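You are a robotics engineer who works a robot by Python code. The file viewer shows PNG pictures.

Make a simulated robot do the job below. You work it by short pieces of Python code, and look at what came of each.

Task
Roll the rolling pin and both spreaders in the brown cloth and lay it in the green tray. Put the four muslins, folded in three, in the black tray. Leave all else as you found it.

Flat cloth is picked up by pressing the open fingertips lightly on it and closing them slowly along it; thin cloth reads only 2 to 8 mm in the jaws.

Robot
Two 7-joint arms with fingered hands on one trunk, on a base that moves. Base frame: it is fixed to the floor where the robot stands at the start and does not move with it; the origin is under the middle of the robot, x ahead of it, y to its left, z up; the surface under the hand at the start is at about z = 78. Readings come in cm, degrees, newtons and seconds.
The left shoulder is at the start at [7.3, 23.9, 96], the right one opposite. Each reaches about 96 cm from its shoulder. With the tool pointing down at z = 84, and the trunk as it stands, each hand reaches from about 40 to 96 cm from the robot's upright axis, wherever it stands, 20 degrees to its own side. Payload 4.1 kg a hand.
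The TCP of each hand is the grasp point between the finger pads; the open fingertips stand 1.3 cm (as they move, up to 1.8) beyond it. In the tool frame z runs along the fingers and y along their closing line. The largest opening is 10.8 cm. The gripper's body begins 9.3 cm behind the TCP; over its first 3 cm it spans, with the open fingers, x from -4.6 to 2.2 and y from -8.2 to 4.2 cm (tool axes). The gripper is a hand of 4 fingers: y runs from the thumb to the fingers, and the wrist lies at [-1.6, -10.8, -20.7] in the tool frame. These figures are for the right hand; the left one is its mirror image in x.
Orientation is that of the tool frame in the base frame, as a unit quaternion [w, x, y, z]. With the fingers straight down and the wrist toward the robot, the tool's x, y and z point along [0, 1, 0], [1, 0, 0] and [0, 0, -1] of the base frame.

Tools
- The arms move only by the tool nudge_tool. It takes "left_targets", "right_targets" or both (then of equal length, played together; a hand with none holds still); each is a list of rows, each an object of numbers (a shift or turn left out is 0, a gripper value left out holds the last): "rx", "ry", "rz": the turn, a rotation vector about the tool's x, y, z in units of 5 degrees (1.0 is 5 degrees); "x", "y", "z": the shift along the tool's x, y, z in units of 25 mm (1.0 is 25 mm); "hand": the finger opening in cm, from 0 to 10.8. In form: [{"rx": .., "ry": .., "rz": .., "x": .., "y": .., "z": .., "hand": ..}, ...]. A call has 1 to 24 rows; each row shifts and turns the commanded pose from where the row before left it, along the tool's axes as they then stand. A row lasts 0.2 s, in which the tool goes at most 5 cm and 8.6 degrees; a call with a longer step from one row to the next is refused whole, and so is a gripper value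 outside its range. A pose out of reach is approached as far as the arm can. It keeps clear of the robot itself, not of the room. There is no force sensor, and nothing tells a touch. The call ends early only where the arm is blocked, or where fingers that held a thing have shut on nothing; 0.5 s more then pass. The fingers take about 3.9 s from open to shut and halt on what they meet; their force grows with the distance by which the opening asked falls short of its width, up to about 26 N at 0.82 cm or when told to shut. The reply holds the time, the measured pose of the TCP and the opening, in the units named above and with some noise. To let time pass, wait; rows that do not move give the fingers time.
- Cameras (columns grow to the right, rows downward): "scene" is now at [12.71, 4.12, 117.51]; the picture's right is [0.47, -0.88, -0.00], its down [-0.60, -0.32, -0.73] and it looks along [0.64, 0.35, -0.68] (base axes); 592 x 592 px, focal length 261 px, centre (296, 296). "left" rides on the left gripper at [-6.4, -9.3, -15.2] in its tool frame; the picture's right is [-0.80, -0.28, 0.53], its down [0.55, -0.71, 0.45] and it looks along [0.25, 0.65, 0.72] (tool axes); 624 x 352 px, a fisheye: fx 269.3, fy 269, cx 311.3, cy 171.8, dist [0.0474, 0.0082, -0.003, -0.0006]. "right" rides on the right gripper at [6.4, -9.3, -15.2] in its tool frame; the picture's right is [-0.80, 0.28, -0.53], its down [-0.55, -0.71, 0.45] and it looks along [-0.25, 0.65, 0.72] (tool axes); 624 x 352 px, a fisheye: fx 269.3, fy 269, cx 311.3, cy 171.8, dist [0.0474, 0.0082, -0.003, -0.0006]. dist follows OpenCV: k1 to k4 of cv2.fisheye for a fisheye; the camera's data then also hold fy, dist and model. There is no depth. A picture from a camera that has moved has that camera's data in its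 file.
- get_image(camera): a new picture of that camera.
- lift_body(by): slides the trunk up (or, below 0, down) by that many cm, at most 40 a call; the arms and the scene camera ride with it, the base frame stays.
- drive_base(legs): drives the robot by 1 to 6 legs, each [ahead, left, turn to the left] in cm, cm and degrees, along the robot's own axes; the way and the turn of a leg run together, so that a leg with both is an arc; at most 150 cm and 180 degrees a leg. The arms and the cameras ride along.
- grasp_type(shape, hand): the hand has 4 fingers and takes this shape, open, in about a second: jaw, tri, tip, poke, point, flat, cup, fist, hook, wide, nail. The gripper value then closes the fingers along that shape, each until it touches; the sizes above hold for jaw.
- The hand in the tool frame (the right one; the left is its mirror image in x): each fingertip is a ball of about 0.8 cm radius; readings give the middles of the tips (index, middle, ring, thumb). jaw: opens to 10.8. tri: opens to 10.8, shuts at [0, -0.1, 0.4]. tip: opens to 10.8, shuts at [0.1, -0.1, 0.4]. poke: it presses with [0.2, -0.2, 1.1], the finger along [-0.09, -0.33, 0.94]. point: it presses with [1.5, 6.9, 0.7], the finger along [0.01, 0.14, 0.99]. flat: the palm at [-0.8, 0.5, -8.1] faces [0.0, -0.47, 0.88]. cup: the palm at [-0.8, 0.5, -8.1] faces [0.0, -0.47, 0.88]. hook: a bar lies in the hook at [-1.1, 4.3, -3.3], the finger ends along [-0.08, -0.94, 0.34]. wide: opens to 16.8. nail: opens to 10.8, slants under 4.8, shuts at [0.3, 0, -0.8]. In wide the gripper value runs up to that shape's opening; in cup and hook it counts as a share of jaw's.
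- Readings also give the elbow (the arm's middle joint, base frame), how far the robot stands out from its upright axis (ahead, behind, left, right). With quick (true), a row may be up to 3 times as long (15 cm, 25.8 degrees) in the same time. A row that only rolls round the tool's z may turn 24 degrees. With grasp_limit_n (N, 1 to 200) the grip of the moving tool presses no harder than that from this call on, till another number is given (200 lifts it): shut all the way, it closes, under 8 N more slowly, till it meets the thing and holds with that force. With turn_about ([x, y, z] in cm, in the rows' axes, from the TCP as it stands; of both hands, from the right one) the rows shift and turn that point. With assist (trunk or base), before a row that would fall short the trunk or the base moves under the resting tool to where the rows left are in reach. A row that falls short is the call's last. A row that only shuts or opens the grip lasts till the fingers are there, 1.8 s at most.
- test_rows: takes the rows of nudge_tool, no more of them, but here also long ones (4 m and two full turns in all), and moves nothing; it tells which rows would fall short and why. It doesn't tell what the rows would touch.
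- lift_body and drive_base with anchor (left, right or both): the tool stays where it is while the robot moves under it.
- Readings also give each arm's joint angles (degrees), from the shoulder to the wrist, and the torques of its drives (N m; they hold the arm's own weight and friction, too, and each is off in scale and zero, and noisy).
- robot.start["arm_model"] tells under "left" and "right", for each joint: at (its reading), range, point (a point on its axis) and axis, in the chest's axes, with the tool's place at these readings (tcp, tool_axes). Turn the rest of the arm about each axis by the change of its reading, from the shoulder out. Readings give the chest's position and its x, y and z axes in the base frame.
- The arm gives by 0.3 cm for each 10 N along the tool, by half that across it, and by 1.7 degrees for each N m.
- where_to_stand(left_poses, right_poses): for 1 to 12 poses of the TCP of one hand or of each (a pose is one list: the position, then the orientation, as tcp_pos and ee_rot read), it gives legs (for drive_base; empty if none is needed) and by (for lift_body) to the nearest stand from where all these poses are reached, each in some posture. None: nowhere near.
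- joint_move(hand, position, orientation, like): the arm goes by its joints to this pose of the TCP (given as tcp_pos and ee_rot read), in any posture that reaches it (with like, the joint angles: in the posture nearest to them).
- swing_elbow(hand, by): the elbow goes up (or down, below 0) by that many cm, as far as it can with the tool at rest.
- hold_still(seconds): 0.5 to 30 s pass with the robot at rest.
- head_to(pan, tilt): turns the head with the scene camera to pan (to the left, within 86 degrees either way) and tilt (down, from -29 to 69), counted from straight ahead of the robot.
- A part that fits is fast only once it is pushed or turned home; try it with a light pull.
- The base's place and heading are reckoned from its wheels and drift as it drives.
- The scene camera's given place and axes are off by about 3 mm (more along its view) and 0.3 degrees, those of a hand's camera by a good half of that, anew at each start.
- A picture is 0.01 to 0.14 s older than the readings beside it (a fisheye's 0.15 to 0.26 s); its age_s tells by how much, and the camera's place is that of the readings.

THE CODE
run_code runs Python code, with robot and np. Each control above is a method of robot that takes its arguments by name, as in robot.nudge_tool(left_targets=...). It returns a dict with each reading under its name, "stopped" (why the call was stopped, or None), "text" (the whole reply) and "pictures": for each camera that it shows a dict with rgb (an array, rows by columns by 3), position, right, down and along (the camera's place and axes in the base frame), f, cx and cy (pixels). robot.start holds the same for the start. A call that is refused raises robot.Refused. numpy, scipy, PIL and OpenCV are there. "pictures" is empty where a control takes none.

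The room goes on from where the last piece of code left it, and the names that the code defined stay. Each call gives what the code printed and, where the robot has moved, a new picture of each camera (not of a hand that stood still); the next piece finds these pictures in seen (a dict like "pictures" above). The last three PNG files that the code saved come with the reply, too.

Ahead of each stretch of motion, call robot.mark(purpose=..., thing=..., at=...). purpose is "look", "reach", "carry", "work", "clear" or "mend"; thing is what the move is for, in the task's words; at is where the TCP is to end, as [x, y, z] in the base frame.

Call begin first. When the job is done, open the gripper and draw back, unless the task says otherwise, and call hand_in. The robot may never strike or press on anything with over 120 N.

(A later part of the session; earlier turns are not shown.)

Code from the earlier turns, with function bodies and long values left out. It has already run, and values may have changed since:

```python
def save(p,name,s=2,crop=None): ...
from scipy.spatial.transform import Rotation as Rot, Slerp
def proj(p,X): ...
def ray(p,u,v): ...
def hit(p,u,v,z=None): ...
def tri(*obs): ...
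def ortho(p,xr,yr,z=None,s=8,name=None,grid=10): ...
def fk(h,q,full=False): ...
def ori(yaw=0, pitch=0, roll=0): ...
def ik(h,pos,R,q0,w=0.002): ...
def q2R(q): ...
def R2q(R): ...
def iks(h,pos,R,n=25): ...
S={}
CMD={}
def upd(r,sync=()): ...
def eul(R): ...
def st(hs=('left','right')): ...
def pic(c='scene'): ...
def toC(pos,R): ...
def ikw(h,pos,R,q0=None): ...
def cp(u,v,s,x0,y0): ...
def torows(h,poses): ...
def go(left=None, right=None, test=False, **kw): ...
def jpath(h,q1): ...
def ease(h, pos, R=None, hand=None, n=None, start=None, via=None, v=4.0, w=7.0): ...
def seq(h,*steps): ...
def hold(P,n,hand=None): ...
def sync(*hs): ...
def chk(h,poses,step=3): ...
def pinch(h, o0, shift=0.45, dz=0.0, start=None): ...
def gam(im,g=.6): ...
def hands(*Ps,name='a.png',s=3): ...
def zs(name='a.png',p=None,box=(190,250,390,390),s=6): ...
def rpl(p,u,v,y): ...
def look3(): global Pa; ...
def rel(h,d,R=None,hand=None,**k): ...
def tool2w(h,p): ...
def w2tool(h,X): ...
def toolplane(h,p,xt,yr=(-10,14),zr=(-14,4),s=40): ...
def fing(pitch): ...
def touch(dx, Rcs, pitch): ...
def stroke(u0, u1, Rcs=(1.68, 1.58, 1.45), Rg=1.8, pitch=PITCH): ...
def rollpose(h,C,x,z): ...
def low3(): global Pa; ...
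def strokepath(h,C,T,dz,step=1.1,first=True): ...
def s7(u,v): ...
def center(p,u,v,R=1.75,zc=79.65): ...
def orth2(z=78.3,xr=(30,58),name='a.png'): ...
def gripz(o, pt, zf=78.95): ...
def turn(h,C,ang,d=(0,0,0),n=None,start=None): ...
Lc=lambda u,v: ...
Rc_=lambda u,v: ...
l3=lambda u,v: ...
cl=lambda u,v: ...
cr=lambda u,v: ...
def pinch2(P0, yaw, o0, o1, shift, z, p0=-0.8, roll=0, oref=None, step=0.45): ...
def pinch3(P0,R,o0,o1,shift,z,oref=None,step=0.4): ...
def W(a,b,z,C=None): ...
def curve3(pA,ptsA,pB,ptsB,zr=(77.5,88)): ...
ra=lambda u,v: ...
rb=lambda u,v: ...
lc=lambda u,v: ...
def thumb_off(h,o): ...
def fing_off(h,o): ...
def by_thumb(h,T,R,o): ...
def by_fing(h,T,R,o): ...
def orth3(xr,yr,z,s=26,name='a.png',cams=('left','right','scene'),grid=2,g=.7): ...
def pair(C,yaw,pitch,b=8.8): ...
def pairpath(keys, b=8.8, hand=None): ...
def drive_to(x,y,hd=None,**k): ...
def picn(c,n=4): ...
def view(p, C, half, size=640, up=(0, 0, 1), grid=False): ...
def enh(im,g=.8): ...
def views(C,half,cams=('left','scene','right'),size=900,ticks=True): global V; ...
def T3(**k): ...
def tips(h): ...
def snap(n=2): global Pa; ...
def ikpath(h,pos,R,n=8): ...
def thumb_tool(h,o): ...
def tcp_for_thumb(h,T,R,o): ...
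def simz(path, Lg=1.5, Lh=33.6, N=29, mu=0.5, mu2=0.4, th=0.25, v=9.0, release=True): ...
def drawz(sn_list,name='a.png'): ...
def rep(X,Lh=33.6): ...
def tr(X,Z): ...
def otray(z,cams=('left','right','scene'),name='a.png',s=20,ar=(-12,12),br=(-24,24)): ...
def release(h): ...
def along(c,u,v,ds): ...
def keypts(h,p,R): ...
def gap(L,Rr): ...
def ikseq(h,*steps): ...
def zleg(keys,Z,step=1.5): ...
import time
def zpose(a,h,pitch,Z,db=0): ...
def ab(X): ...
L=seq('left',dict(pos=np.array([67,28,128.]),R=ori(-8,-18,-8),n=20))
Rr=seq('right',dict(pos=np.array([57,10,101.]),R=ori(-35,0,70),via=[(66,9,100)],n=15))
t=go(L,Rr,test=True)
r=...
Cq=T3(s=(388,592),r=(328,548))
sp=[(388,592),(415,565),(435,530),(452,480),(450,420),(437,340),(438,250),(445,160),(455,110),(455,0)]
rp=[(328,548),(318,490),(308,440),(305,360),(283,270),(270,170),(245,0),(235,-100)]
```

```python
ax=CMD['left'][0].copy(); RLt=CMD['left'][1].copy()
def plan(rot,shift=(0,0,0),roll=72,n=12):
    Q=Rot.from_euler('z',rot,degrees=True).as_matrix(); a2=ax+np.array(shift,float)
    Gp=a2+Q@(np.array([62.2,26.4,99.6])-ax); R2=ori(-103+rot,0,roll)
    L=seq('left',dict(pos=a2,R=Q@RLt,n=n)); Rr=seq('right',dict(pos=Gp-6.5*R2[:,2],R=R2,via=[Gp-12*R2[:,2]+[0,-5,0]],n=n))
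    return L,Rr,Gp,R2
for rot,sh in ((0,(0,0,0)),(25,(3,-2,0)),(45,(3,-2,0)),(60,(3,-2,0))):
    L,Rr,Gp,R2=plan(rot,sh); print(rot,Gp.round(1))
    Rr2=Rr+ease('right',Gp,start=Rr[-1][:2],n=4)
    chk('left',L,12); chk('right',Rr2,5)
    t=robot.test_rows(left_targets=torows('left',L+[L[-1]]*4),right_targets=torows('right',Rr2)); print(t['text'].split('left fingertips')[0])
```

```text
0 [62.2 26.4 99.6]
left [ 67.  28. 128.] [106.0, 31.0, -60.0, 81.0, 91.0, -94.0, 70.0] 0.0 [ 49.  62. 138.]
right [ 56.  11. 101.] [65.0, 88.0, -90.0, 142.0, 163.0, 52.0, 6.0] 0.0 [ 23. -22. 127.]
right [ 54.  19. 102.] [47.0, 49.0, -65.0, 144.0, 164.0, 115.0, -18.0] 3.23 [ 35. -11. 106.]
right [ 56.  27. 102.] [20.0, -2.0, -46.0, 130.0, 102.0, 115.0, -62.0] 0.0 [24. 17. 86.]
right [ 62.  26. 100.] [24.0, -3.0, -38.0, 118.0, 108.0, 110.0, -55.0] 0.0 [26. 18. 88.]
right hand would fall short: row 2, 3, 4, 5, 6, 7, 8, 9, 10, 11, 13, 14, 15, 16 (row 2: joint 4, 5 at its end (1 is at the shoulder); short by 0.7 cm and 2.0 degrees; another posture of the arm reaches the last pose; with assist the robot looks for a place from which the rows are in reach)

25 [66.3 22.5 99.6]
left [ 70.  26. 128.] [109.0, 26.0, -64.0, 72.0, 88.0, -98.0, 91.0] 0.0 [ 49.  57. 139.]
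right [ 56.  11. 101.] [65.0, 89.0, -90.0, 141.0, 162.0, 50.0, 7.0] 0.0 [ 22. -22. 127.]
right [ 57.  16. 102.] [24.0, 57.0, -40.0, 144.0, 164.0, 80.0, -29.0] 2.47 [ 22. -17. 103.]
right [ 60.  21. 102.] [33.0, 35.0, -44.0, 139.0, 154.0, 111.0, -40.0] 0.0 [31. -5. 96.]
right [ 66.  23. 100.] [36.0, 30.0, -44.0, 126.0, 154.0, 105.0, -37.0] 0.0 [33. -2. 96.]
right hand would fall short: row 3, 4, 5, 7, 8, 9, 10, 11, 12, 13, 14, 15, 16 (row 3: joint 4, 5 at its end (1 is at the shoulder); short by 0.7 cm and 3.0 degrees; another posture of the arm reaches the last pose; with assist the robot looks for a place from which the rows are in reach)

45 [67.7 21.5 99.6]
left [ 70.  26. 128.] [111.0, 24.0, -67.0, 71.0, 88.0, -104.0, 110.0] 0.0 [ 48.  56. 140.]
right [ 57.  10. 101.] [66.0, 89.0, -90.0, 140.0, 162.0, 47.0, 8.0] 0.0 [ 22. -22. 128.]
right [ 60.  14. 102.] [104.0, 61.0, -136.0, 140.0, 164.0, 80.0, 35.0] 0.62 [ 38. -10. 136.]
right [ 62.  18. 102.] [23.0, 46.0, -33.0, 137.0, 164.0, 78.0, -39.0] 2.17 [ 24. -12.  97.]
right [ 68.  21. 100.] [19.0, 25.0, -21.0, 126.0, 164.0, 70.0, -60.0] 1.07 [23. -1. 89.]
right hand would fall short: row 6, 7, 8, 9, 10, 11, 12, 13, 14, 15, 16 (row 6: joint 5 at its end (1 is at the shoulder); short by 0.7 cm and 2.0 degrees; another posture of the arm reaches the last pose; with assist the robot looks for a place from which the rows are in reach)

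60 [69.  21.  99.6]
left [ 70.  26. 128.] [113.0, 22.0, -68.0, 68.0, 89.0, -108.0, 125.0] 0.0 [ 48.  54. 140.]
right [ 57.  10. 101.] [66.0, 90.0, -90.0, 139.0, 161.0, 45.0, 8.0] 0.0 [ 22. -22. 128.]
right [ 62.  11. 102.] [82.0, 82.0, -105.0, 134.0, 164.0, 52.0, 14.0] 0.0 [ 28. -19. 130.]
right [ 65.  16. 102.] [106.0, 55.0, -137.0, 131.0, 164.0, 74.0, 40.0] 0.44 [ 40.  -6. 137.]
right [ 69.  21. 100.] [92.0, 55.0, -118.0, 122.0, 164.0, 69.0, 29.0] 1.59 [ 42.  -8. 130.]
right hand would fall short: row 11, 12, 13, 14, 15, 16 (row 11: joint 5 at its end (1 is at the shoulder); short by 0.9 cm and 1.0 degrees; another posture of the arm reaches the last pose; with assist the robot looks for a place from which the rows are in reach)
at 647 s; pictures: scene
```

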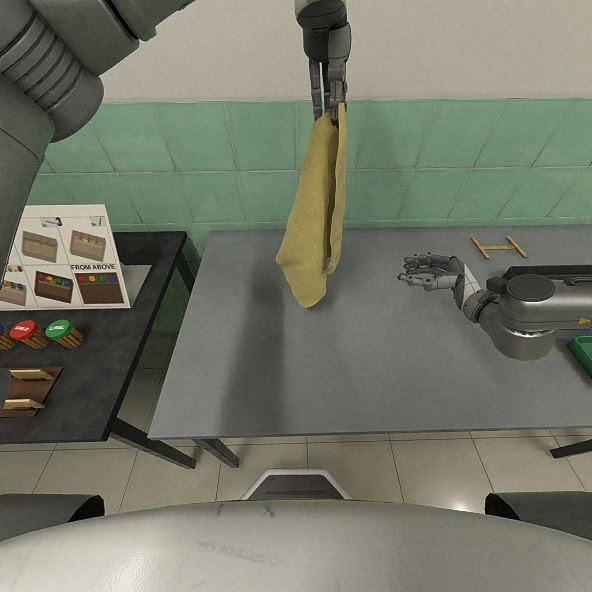

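```python
L,Rr,Gp,R2=plan(52,(4,0,0)); pre=Gp-8*R2[:,2]; print(Gp,pre)
Cm=np.array(S['chest axes']).T; q0=np.array(S['right_joint angles'],float)
for qi in ([20,8,-46,113,-35,-66,129],[45,25,-70,125,-10,-70,135],[60,35,-90,130,0,-75,150],[10,20,-25,125,0,-60,110]):
    q1,e,el=ikw('right',pre,R2,qi); print(q1,e,el)
    for s_ in np.linspace(0,1,9)[1:]:
        f=fk('right',q0+(q1-q0)*s_,True); print('    ',(Cm@f[0]+S['chest position']).round(),(Cm@f[2][3]+S['chest position']).round(),end='')
    print()
```

```text
[69.30564212 23.23249002 99.6       ] [ 63.39276428  18.44433595 102.07213595]
[ 12.1  28.5 -31.5 129.  -18.9 -63.7 126. ] 0.0 [19. -3. 89.]
     [ 55.  21. 103.] [ 25. -22. 123.]     [ 51.  28. 104.] [ 27. -20. 118.]     [ 48.  33. 104.] [ 28. -19. 113.]     [ 47.  36. 102.] [ 28. -16. 107.]     [ 50.  37. 101.] [ 27. -14. 102.]     [ 55.  35. 101.] [ 25. -11.  97.]     [ 61.  29. 101.] [22. -7. 92.]     [ 63.  18. 102.] [19. -3. 89.]
[ 21.5  46.3 -47.2 128.9 -21.6 -67.  150.2] 0.0 [ 23. -12.  97.]
     [ 55.  19. 103.] [ 24. -22. 124.]     [ 51.  25. 103.] [ 25. -21. 121.]     [ 48.  29. 101.] [ 26. -20. 117.]     [48. 31. 98.] [ 27. -19. 113.]     [50. 31. 96.] [ 27. -18. 109.]     [55. 30. 95.] [ 26. -16. 104.]     [60. 26. 98.] [ 25. -14. 100.]     [ 63.  18. 102.] [ 23. -12.  97.]
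[ 37.3  59.5 -68.5 129.3 -23.  -71.2 172. ] 0.0 [ 27. -17. 107.]
     [ 55.  18. 103.] [ 23. -22. 125.]     [ 51.  23. 102.] [ 24. -22. 123.]     [ 48.  26. 100.] [ 26. -21. 121.]     [48. 27. 96.] [ 27. -20. 118.]     [50. 26. 92.] [ 27. -20. 115.]     [55. 24. 92.] [ 28. -19. 112.]     [61. 22. 95.] [ 28. -18. 110.]     [ 63.  18. 102.] [ 27. -17. 107.]
[  8.9  16.6 -23.7 129.2 -16.6 -62.4 110.7] 0.0 [17.  4. 86.]
     [ 55.  22. 104.] [ 25. -21. 123.]     [ 51.  31. 105.] [ 28. -20. 117.]     [ 47.  36. 106.] [ 29. -17. 111.]     [ 46.  39. 105.] [ 29. -14. 104.]     [ 49.  40. 105.] [ 28. -10.  98.]     [ 55.  38. 105.] [25. -6. 93.]     [ 61.  31. 104.] [21. -1. 89.]     [ 63.  18. 102.] [17.  4. 86.]
at 647 s; pictures: none, as the robot has not moved
```

```python
P=seq('right',dict(pos=np.array([63,7,100.5]),R=ori(-2,0,66),n=7))
robot.mark(purpose='mend',thing='yellow muslin',at=[63,7,100.5])
t=go(None,P,test=True)
if 'every row is in reach' in t['text']:
    r=go(None,P); st(['right'])
    if S['right_joint angles'][5]<-5:
        r=upd(robot.swing_elbow(hand='right',by=-20)); print(r['stopped']); st(['right'])
```

```text
every row is in reach
right fingertips at the last pose, as now bent (base frame): [[65.5, 7.6, 101.1], [65.4, 6.9, 99.4], [65.4, 5.7, 97.9], [60.7, 7.2, 100.2]]
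t 648.8 base [2.99, 38.53, -3.4] chest [3.19, 38.21, 122.04]
right [63.01, 6.89, 100.45] [-2.6 -0.7 66. ] open 3.29 err [ 0.01 -0.11 -0.05] q [26.0, 76.0, -32.0, 109.0, 123.0, -24.0, 26.0] elb [19.0, -22.1, 114.7]
None
t 650.5 base [2.99, 38.53, -3.4] chest [3.16, 38.29, 122.19]
right [62.98, 6.95, 100.49] [-2.5 -0.5 66. ] open 3.29 err [-0.02 -0.05 -0.01] q [14.0, 39.0, 8.0, 111.0, 85.0, -64.0, 40.0] elb [19.3, -10.4, 94.7]
at 651 s; pictures: scene, right
```

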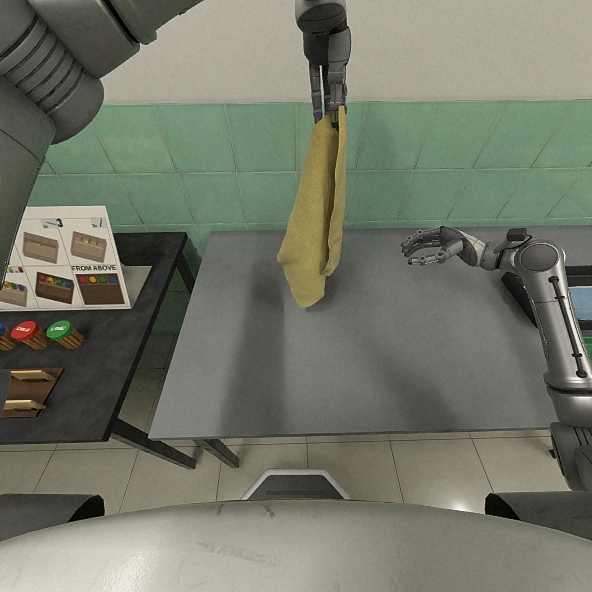

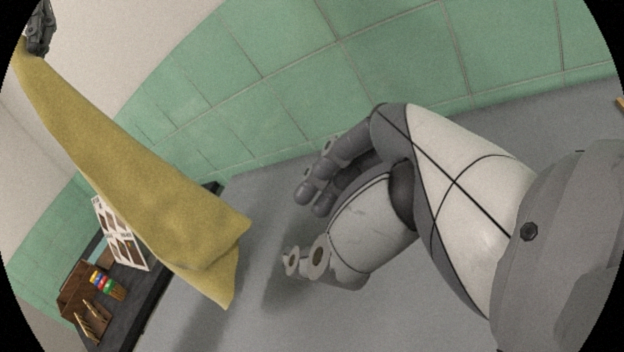

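```python
L,Rr,Gp,R2=plan(52,(3,0,0),n=12); pre=Gp-7.5*R2[:,2]
Rr=seq('right',dict(pos=pre,R=R2,hand=2.8,via=[(60,13,102)],n=12))
chk('right',Rr,3); chk('left',L,6)
t=go(L,Rr,test=True)
if 'every row is in reach' in t['text']:
    robot.mark(purpose='reach',thing='yellow muslin',at=Gp.tolist())
    r=go(L,Rr); st(); time.sleep(2.6); snap(4); views(Gp+[-0.5,0,-1],8)
    print(tips('right'))
```

```text
right [ 62.  10. 101.] [10.0, 31.0, 7.0, 122.0, 65.0, -61.0, 55.0] 0.0 [17. -6. 91.]
right [ 61.  13. 102.] [7.0, 17.0, 4.0, 131.0, 38.0, -64.0, 67.0] 0.0 [16.  2. 86.]
right [ 62.  16. 102.] [6.0, 2.0, -3.0, 134.0, 11.0, -65.0, 72.0] 0.0 [16. 13. 84.]
right [ 63.  19. 102.] [6.0, -12.0, -8.0, 131.0, -11.0, -61.0, 75.0] 0.0 [15. 22. 85.]
left [ 68.  28. 128.] [108.0, 30.0, -64.0, 80.0, 88.0, -99.0, 95.0] 0.0 [ 49.  60. 139.]
left [ 70.  28. 128.] [110.0, 27.0, -67.0, 74.0, 89.0, -105.0, 118.0] 0.0 [ 48.  58. 140.]
every row is in reach
left fingertips at the last pose, as now bent (base frame): [[71.0, 27.2, 127.5], [69.4, 28.6, 127.3], [68.1, 29.8, 127.5], [69.8, 27.4, 127.7]]
right fingertips at the last pose, as now bent (base frame): [[64.8, 17.2, 102.5], [64.5, 16.9, 100.8], [63.7, 16.3, 99.2], [61.5, 20.7, 101.6]]
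t 654.3 base [2.99, 38.53, -3.4] chest [3.1, 38.38, 122.14]
left [69.99, 27.95, 127.96] [ 43.8 -17.8  -7.9] open 0.0 err [-0.01 -0.05 -0.04] q [113.0, 27.0, -71.0, 74.0, 92.0, -103.0, 118.0] elb [47.6, 57.9, 141.3]
right [62.8, 18.77, 101.95] [-51.2   0.   71.9] open 2.93 err [0.04 0.03 0.03] q [6.0, 4.0, -17.0, 131.0, -15.0, -62.0, 96.0] elb [15.2, 11.9, 84.4]
[[ 64.7   17.46 102.6 ]
 [ 64.2   17.14 100.84]
 [ 63.53  16.51  99.3 ]
 [ 61.53  20.8  101.78]]
at 656 s; pictures: scene, right, left, a.png, b.png, c.png
```

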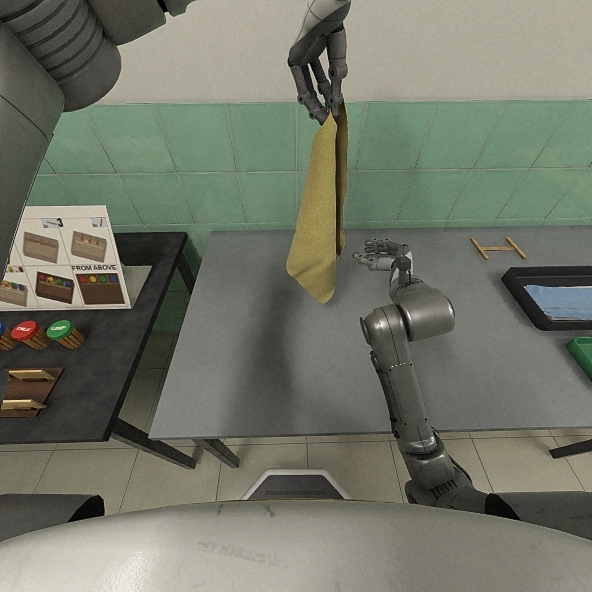

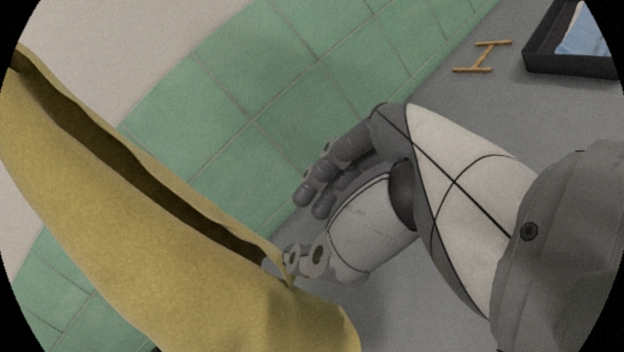

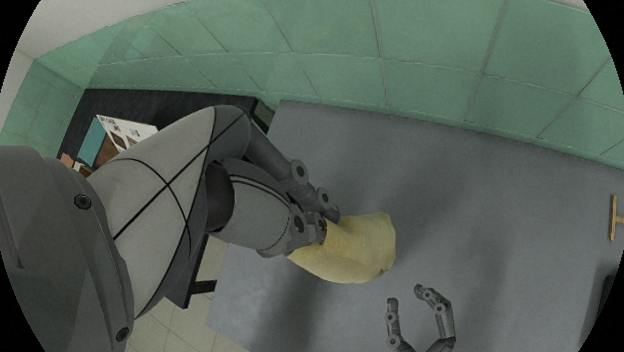

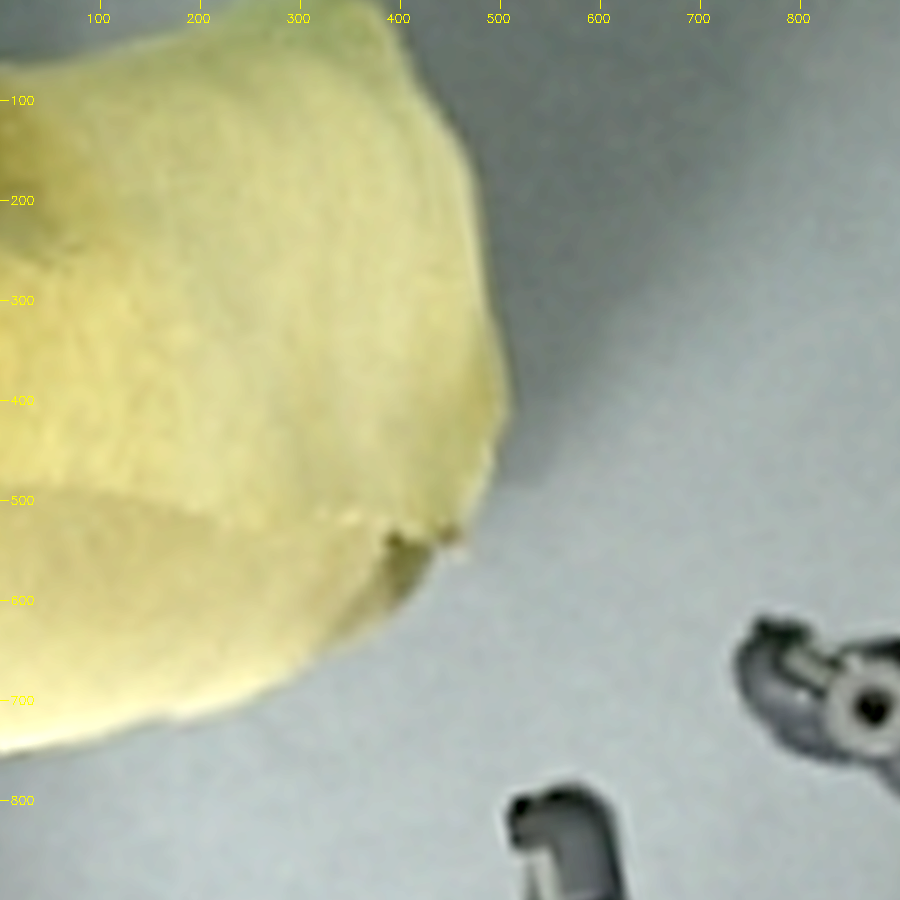

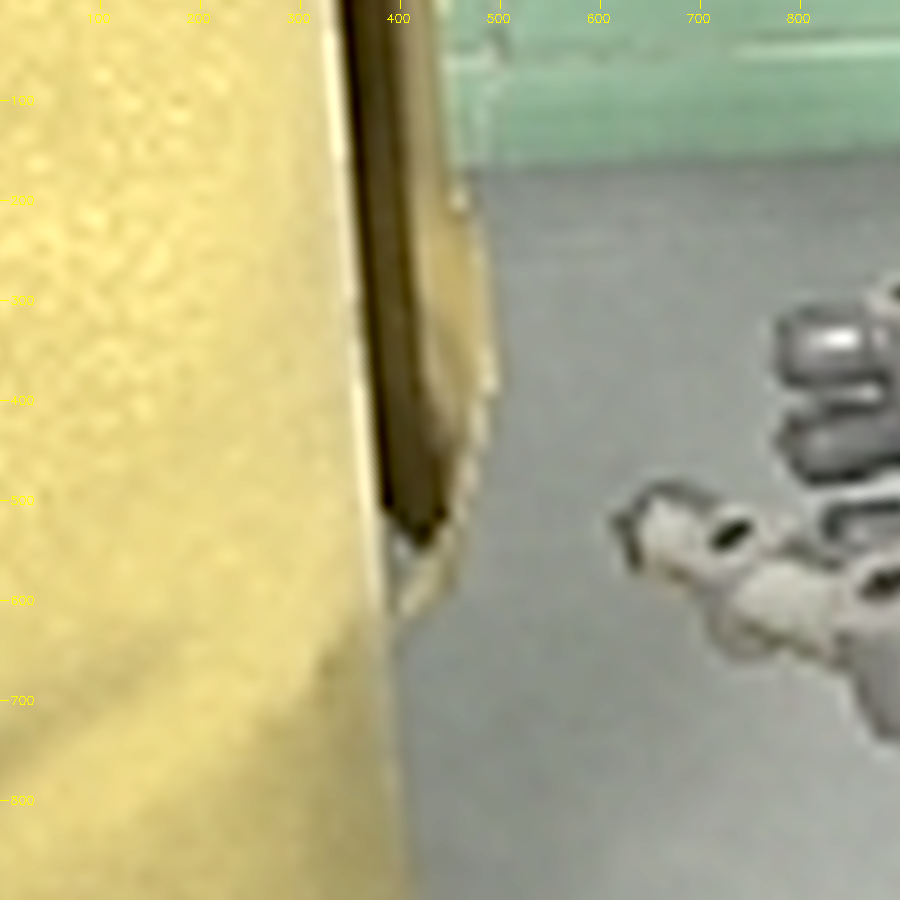

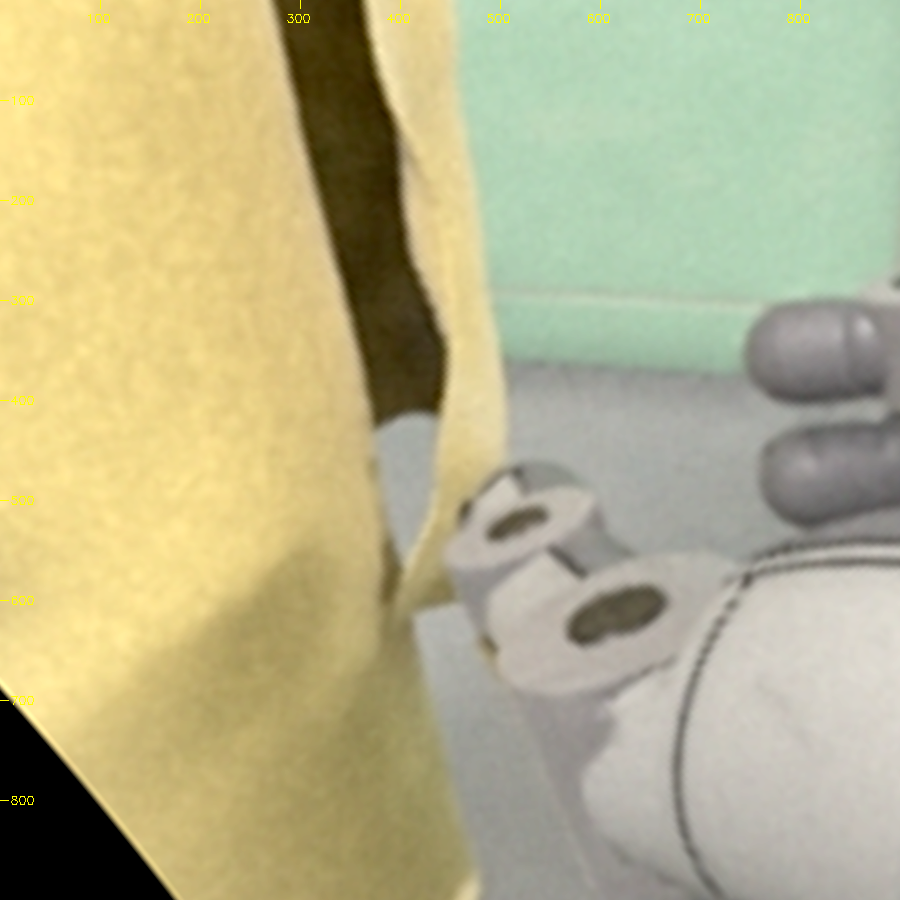

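```python
rp=[(375,50),(398,130),(403,200),(410,250),(435,310),(447,350),(440,420),(435,490),(415,550),(390,612)]
sp=[(435,-50),(440,50),(450,170),(480,230),(495,300),(495,380),(470,440),(452,500),(435,555),(397,620)]
lp=[(150,505),(250,525),(320,515),(380,520),(420,535),(440,540),(455,540),(465,557)]
E=curve3(V['right'],rp,V['scene'],sp,zr=(93,110)); print(E)
print(curve3(V['right'],rp,V['left'],lp,zr=(93,110)))
print('tip',T3(r=(390,612),s=(397,620)),T3(r=(390,612),l=(465,557)),T3(s=(397,620),l=(465,557)))
print('pred tip', (np.array([70,28,128])+Rot.from_euler('z',52,degrees=True).as_matrix()@(Cq[0]-ax)).round(1))
print('flap top view',[hit(V['left'],u,v,96.5).round(1).tolist() for u,v in ((465,557),(490,480),(510,405),(490,300),(470,170))])
print('lobe top view',[hit(V['left'],u,v,95).round(1).tolist() for u,v in ((430,560),(400,608),(330,655),(230,712),(100,735))])
print(R2.round(2),Gp)
print('tips check',proj(V['left'],tips('right')).round().tolist(),proj(V['scene'],tips('right')).round().tolist())
```

```text
[[ 67.37  23.82 105.95   3.44]
 [ 67.53  23.61 104.66   1.77]
 [ 66.41  23.32 104.01   1.41]
 [ 66.06  23.19 103.36   0.78]
 [ 66.45  22.97 102.15   0.38]
 [ 66.62  22.86 101.34   0.78]
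 [ 66.79  23.11  99.88   0.82]
 [ 66.91  23.32  98.34   0.87]
 [ 66.52  23.67  97.29   1.05]
 [ 66.58  24.27  95.75   0.62]]
[[ 66.89  23.68 106.11   1.2 ]
 [ 66.72  23.39 104.98   0.64]
 [ 66.59  23.37 103.93   2.18]
 [ 66.55  23.32 103.12   0.16]
 [ 66.45  22.97 102.15   1.01]
 [ 66.21  22.76 101.58   1.94]
 [ 66.3   22.98 100.2    1.13]
 [ 66.25  23.15  98.83   2.01]
 [ 66.12  23.56  97.61   1.96]
 [ 66.21  24.15  96.08   1.17]]
tip (array([66.6 , 24.28, 95.74]), [0.0, 0.0]) (array([65.61, 23.37, 96.72]), [0.57, 0.57]) (array([65.93, 23.62, 96.18]), [0.81, 0.81])
pred tip [66.1 24.3 95.7]
flap top view [[65.7, 22.8, 96.5], [67.2, 22.5, 96.5], [68.6, 22.2, 96.5], [70.5, 22.8, 96.5], [72.9, 23.3, 96.5]]
lobe top view [[65.5, 23.5, 95.0], [64.5, 24.0, 95.0], [63.5, 25.3, 95.0], [62.3, 27.1, 95.0], [61.6, 29.6, 95.0]]
[[ 0.24  0.63  0.74]
 [ 0.19 -0.78  0.6 ]
 [ 0.95  0.   -0.31]] [68.30564212 23.23249002 99.6       ]
tips check [[781.0, 678.0], [787.0, 696.0], [811.0, 725.0], [560.0, 844.0]] [[838.0, 352.0], [852.0, 450.0], [886.0, 540.0], [692.0, 529.0]]
at 656 s; pictures: none, as the robot has not moved
```

```python
R2=ori(-56,0,72); G2=np.array([68.1,23.2,98.4])
P=seq('right',dict(pos=G2+[0,0,1.1],R=R2,via=[G2-3.5*R2[:,2]+[0,0,1.2]-0.1*R2[:,1]],n=7),dict(pos=G2,n=2))
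chk('right',P,4)
r=go(None,P,grasp_limit_n=15); st(['right']); print(tips('right')); time.sleep(1); snap(3); views(G2+[-0.5,0,-0.5],6)
```

```text
right [ 63.  19. 102.] [6.0, 4.0, -18.0, 129.0, -16.0, -61.0, 96.0] 0.0 [16. 12. 84.]
right [ 67.  22. 100.] [9.0, -3.0, -19.0, 120.0, -25.0, -56.0, 100.0] 0.0 [17. 17. 85.]
right [68. 23. 98.] [9.0, -5.0, -19.0, 114.0, -29.0, -53.0, 102.0] 0.0 [17. 18. 85.]
t 658.0 base [2.99, 38.53, -3.4] chest [3.15, 38.37, 122.17]
right [68.19, 23.19, 98.38] [-56.6  -0.9  71.7] open 2.93 err [ 0.09 -0.01 -0.02] q [12.0, 9.0, -28.0, 115.0, -30.0, -59.0, 119.0] elb [19.3, 9.2, 85.6]
[[69.98 21.73 99.01]
 [69.45 21.45 97.26]
 [68.72 20.88 95.72]
 [67.08 25.32 98.22]]
at 660 s; pictures: scene, right, a.png, b.png, c.png
```

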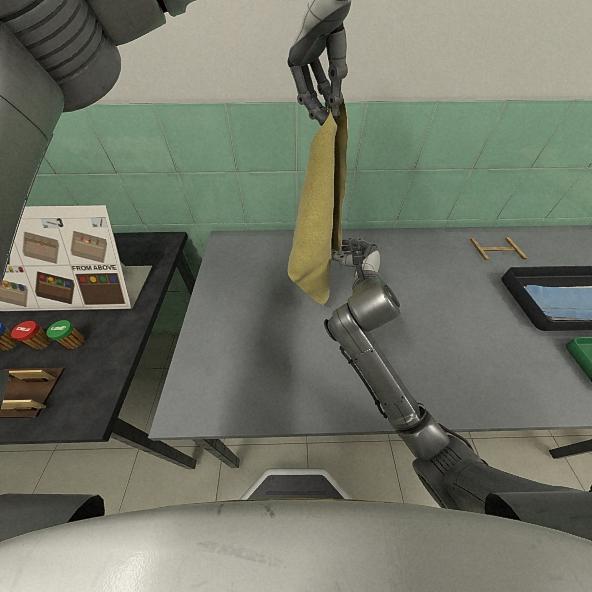

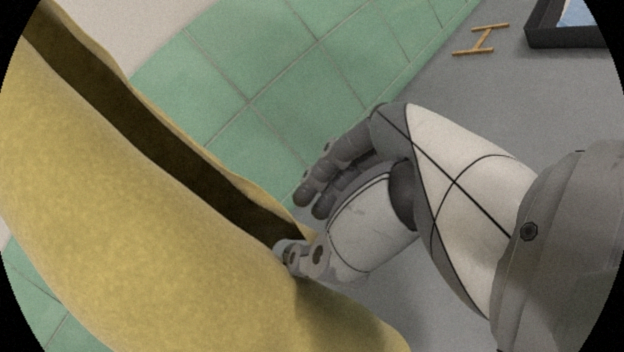

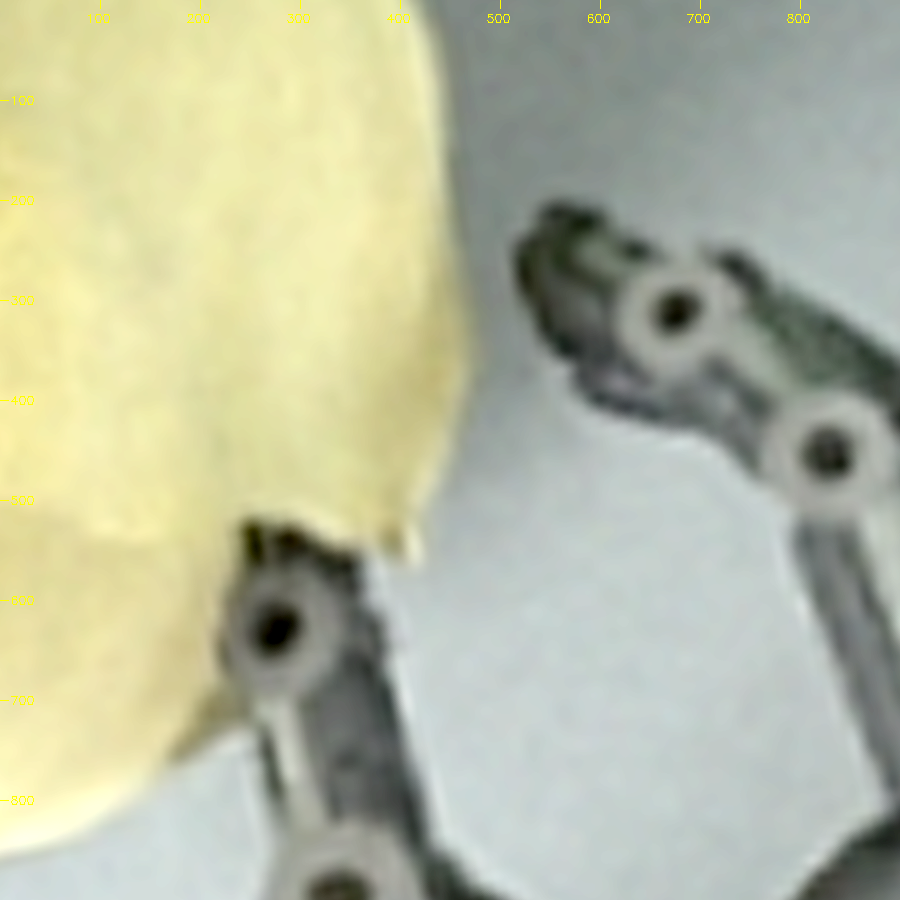

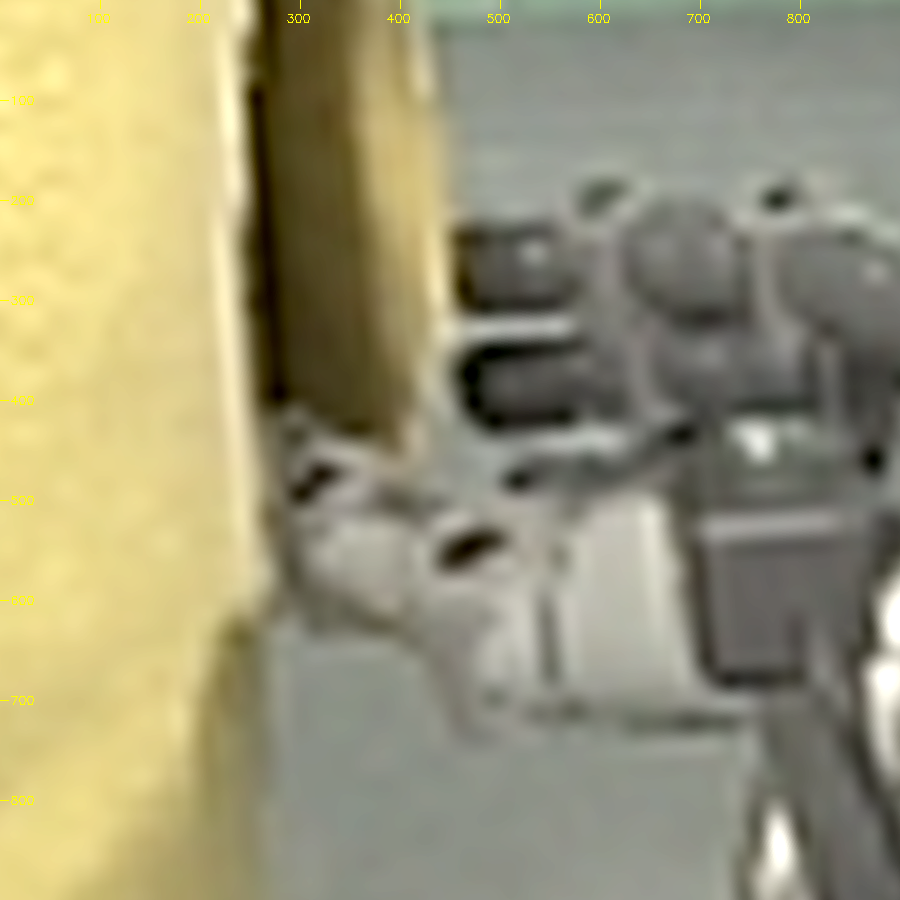

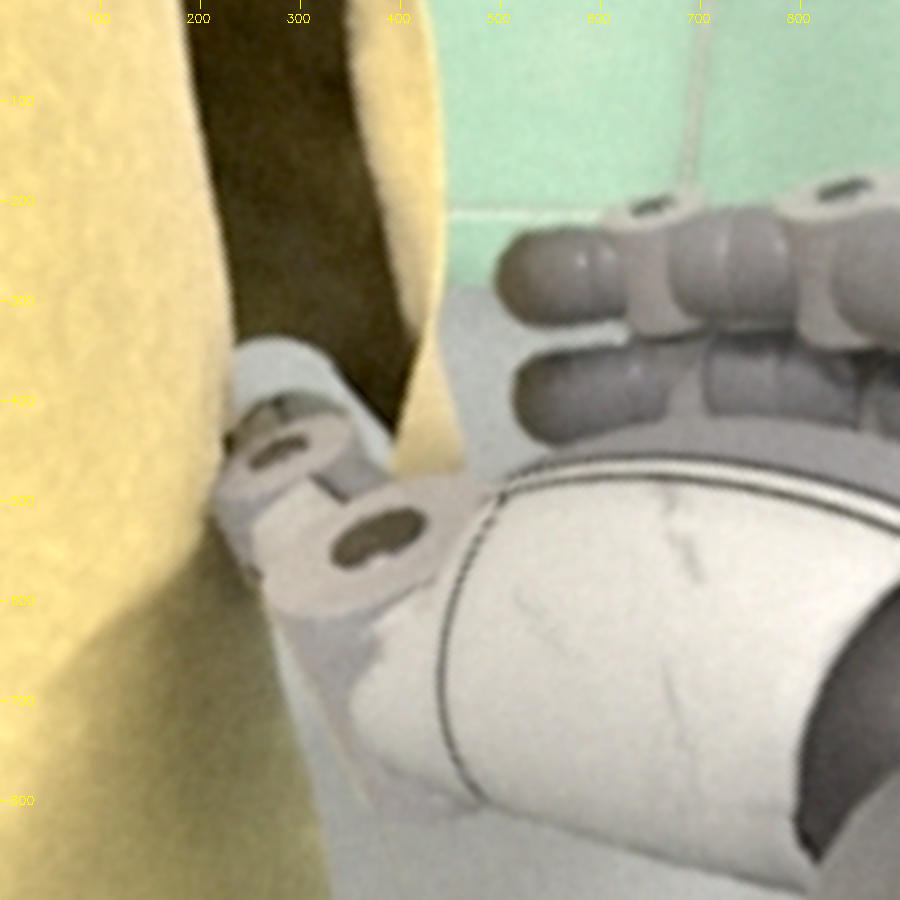

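```python
G2b=G2+[0.05,0.15,-0.7]
P=[(G2+(G2b-G2)*s,R2,o) for s,o in ((.5,2.8),(1,2.5),(1,2.0),(1,1.4),(1,0),(1,0),(1,0),(1,0))]
r=go(None,P,grasp_limit_n=15); st(['right']); print(tips('right')); snap(2); views(G2b,5)
```

```text
t 662.8 base [2.99, 38.53, -3.4] chest [3.14, 38.38, 122.19]
right [68.2, 23.35, 97.67] [-56.6  -0.9  71.7] open 0.59 err [ 0.05  0.   -0.03] q [13.0, 12.0, -31.0, 114.0, -31.0, -59.0, 124.0] elb [19.6, 7.4, 86.0]
[[69.36 22.9  98.25]
 [68.66 22.63 96.67]
 [67.87 22.34 95.15]
 [68.1  23.74 97.82]]
at 664 s; pictures: scene, right, a.png, b.png, c.png
```

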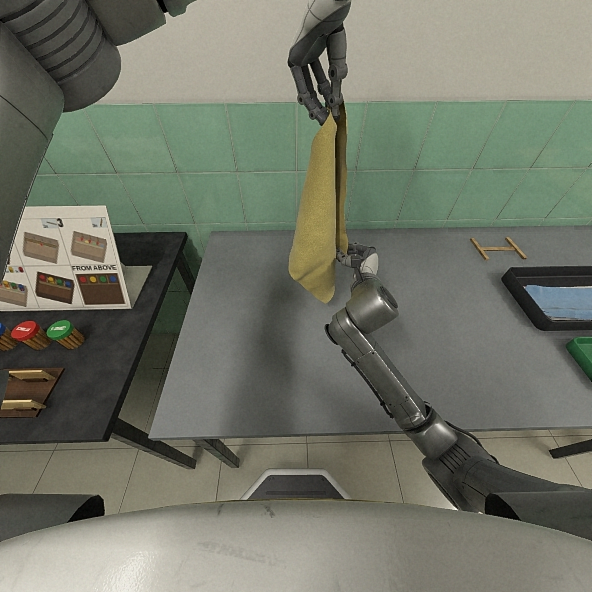

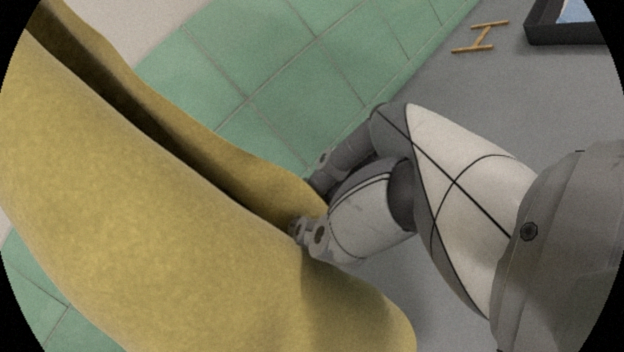

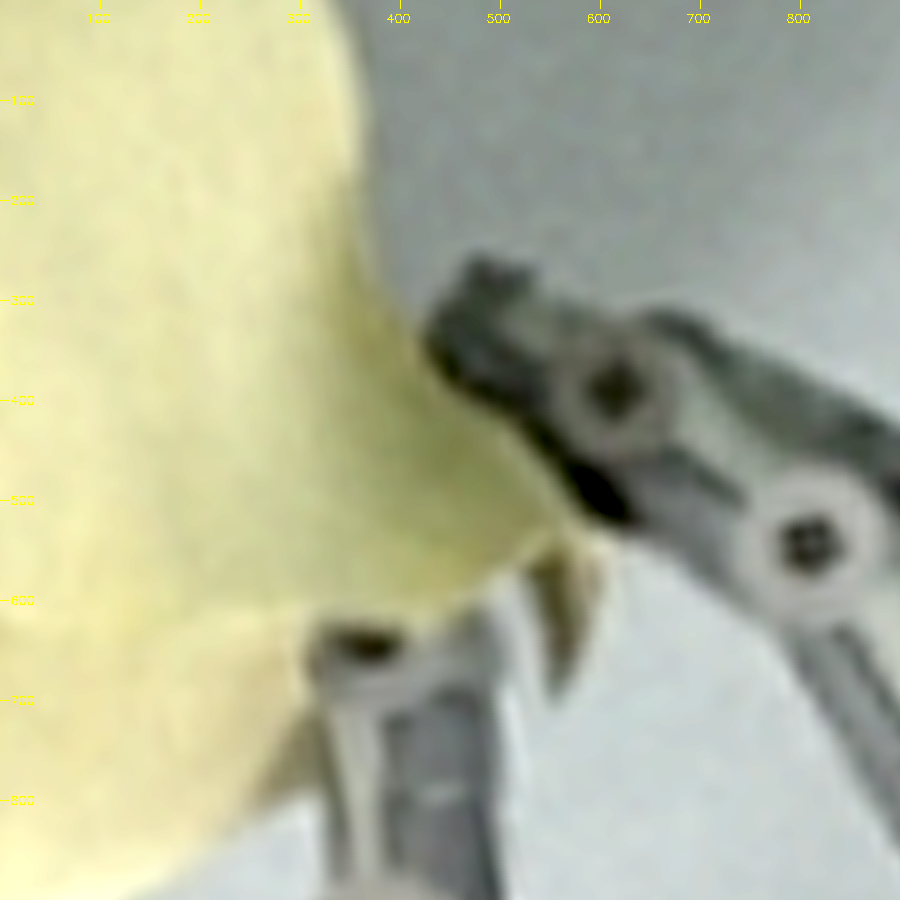

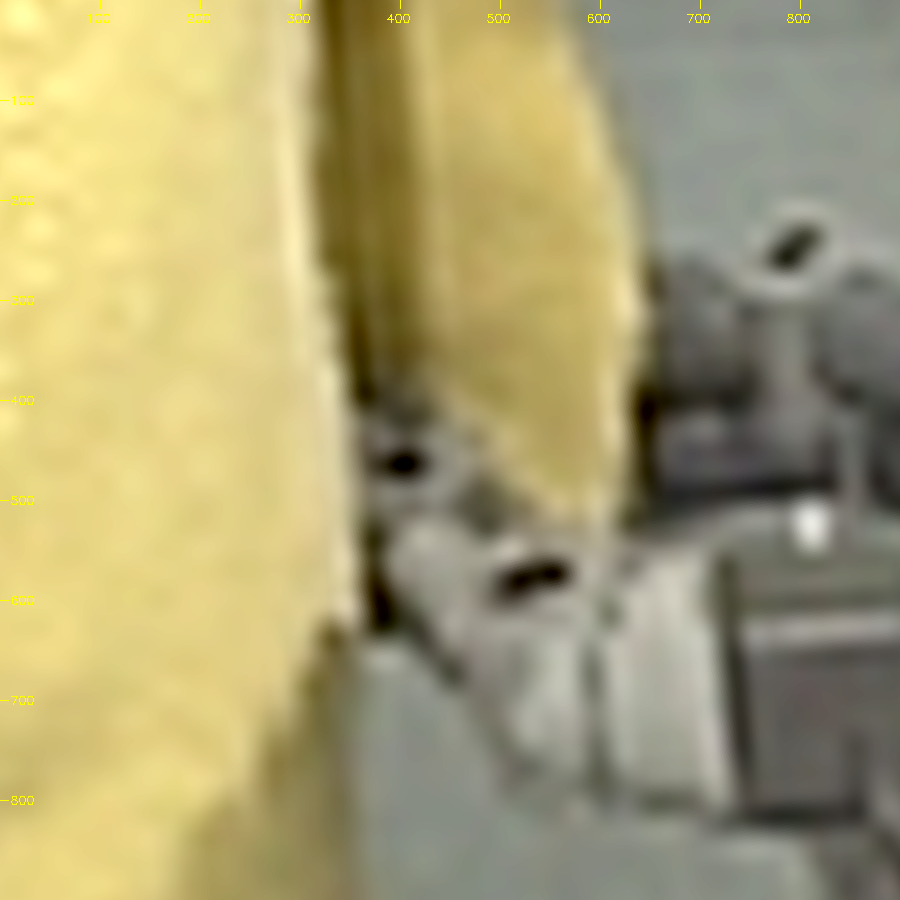

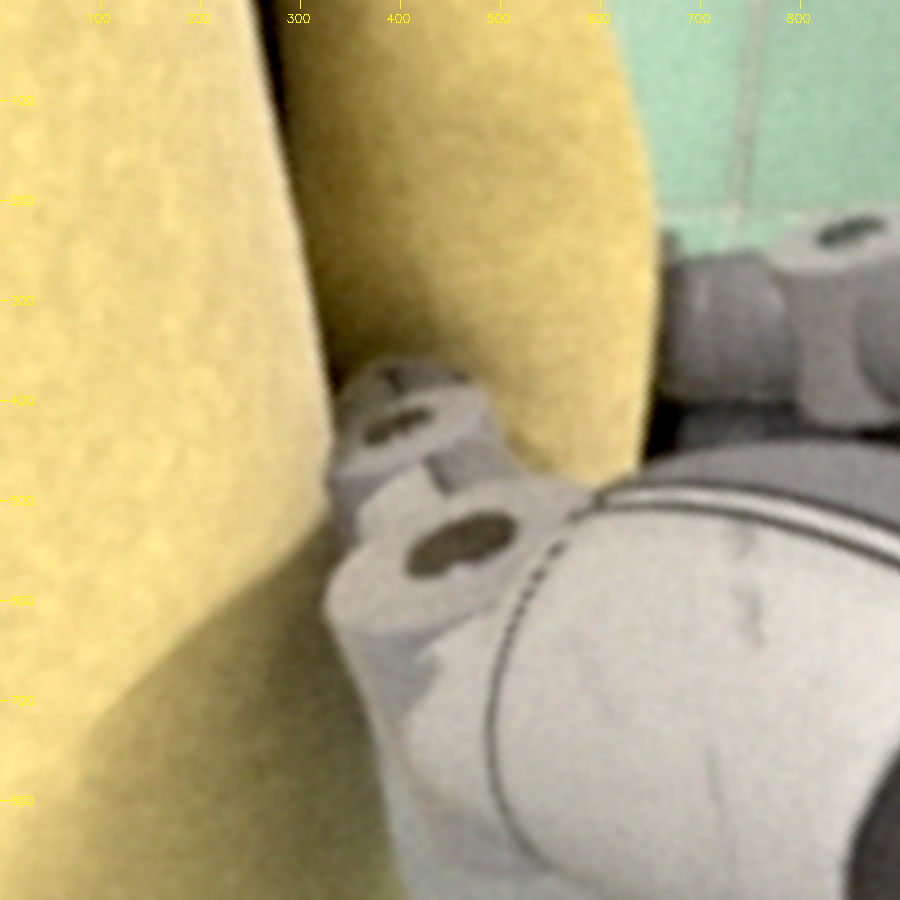

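```python
l,r_=pair((61,24,121),-3.4,14,14.5)
L=seq('left',dict(pos=l[0],R=ori(-3.4,10,-35),via=[(66,33,126)],n=19))
Rr=seq('right',dict(pos=r_[0],R=ori(-3.4,16,-6),via=[(65,8,104)],n=19))
print(np.round([np.linalg.norm(a[0]-b[0]) for a,b in zip(L,Rr)],1),gap(L,Rr))
chk('left',L,5); chk('right',Rr,5)
t=go(L,Rr,test=True)
if 'every row is in reach' in t['text'] and max(np.linalg.norm(a[0]-b[0]) for a,b in zip(L,Rr))<30.7:
    robot.mark(purpose='work',thing='yellow muslin',at=[61,24,121])
    r=go(L,Rr); st()
    time.sleep(2); snap(2); views((61,24,104),22)
```

```text
[30.4 30.  29.5 29.2 28.9 28.6 28.4 28.2 28.1 28.  27.9 27.9 27.9 28.
 28.1 28.2 28.5 28.8 29. ] [26. 25. 25. 24. 24. 23. 23. 23. 23. 23. 23. 23. 24. 24. 24. 24. 24. 24.
 24.]
left [ 68.  30. 127.] [108.0, 36.0, -69.0, 92.0, 86.0, -97.0, 121.0] 0.0 [ 48.  64. 140.]
left [ 66.  33. 125.] [102.0, 47.0, -67.0, 112.0, 76.0, -88.0, 122.0] 0.0 [ 48.  72. 137.]
left [ 64.  36. 123.] [93.0, 56.0, -66.0, 127.0, 62.0, -78.0, 120.0] 0.0 [ 46.  79. 133.]
left [ 62.  38. 121.] [82.0, 63.0, -64.0, 136.0, 48.0, -67.0, 117.0] 0.0 [ 43.  85. 129.]
right [ 67.  18. 100.] [18.0, 27.0, -31.0, 123.0, -15.0, -68.0, 110.0] 0.0 [22. -2. 90.]
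right [ 65.  13. 106.] [26.0, 46.0, -29.0, 133.0, 8.0, -80.0, 94.0] 0.0 [ 26. -12.  99.]
right [ 62.  10. 114.] [41.0, 59.0, -27.0, 138.0, 31.0, -92.0, 78.0] 0.0 [ 30. -16. 110.]
right [ 60.  10. 121.] [58.0, 63.0, -29.0, 138.0, 49.0, -104.0, 63.0] 0.0 [ 34. -16. 119.]
every row is in reach
left fingertips at the last pose, as now bent (base frame): [[62.3, 37.2, 121.2], [62.2, 38.9, 120.0], [62.0, 40.5, 119.3], [61.5, 38.0, 120.7]]
right fingertips at the last pose, as now bent (base frame): [[61.4, 10.2, 120.8], [60.9, 8.5, 121.0], [60.5, 6.8, 121.4], [59.9, 9.7, 120.8]]
t 667.9 base [2.99, 38.54, -3.4] chest [3.13, 38.4, 122.08]
left [61.88, 38.44, 120.92] [ -3.2   9.7 -34.9] open 0.0 err [ 0.02 -0.03 -0.08] q [85.0, 64.0, -68.0, 136.0, 48.0, -66.0, 118.0] elb [42.8, 84.7, 130.6]
right [60.23, 9.58, 121.01] [-3.6 16.  -6.2] open 0.23 err [0.09 0.05 0.01] q [59.0, 64.0, -29.0, 138.0, 49.0, -104.0, 64.0] elb [33.3, -16.1, 119.7]
at 668 s; pictures: scene, right, left, a.png, b.png, c.png
```

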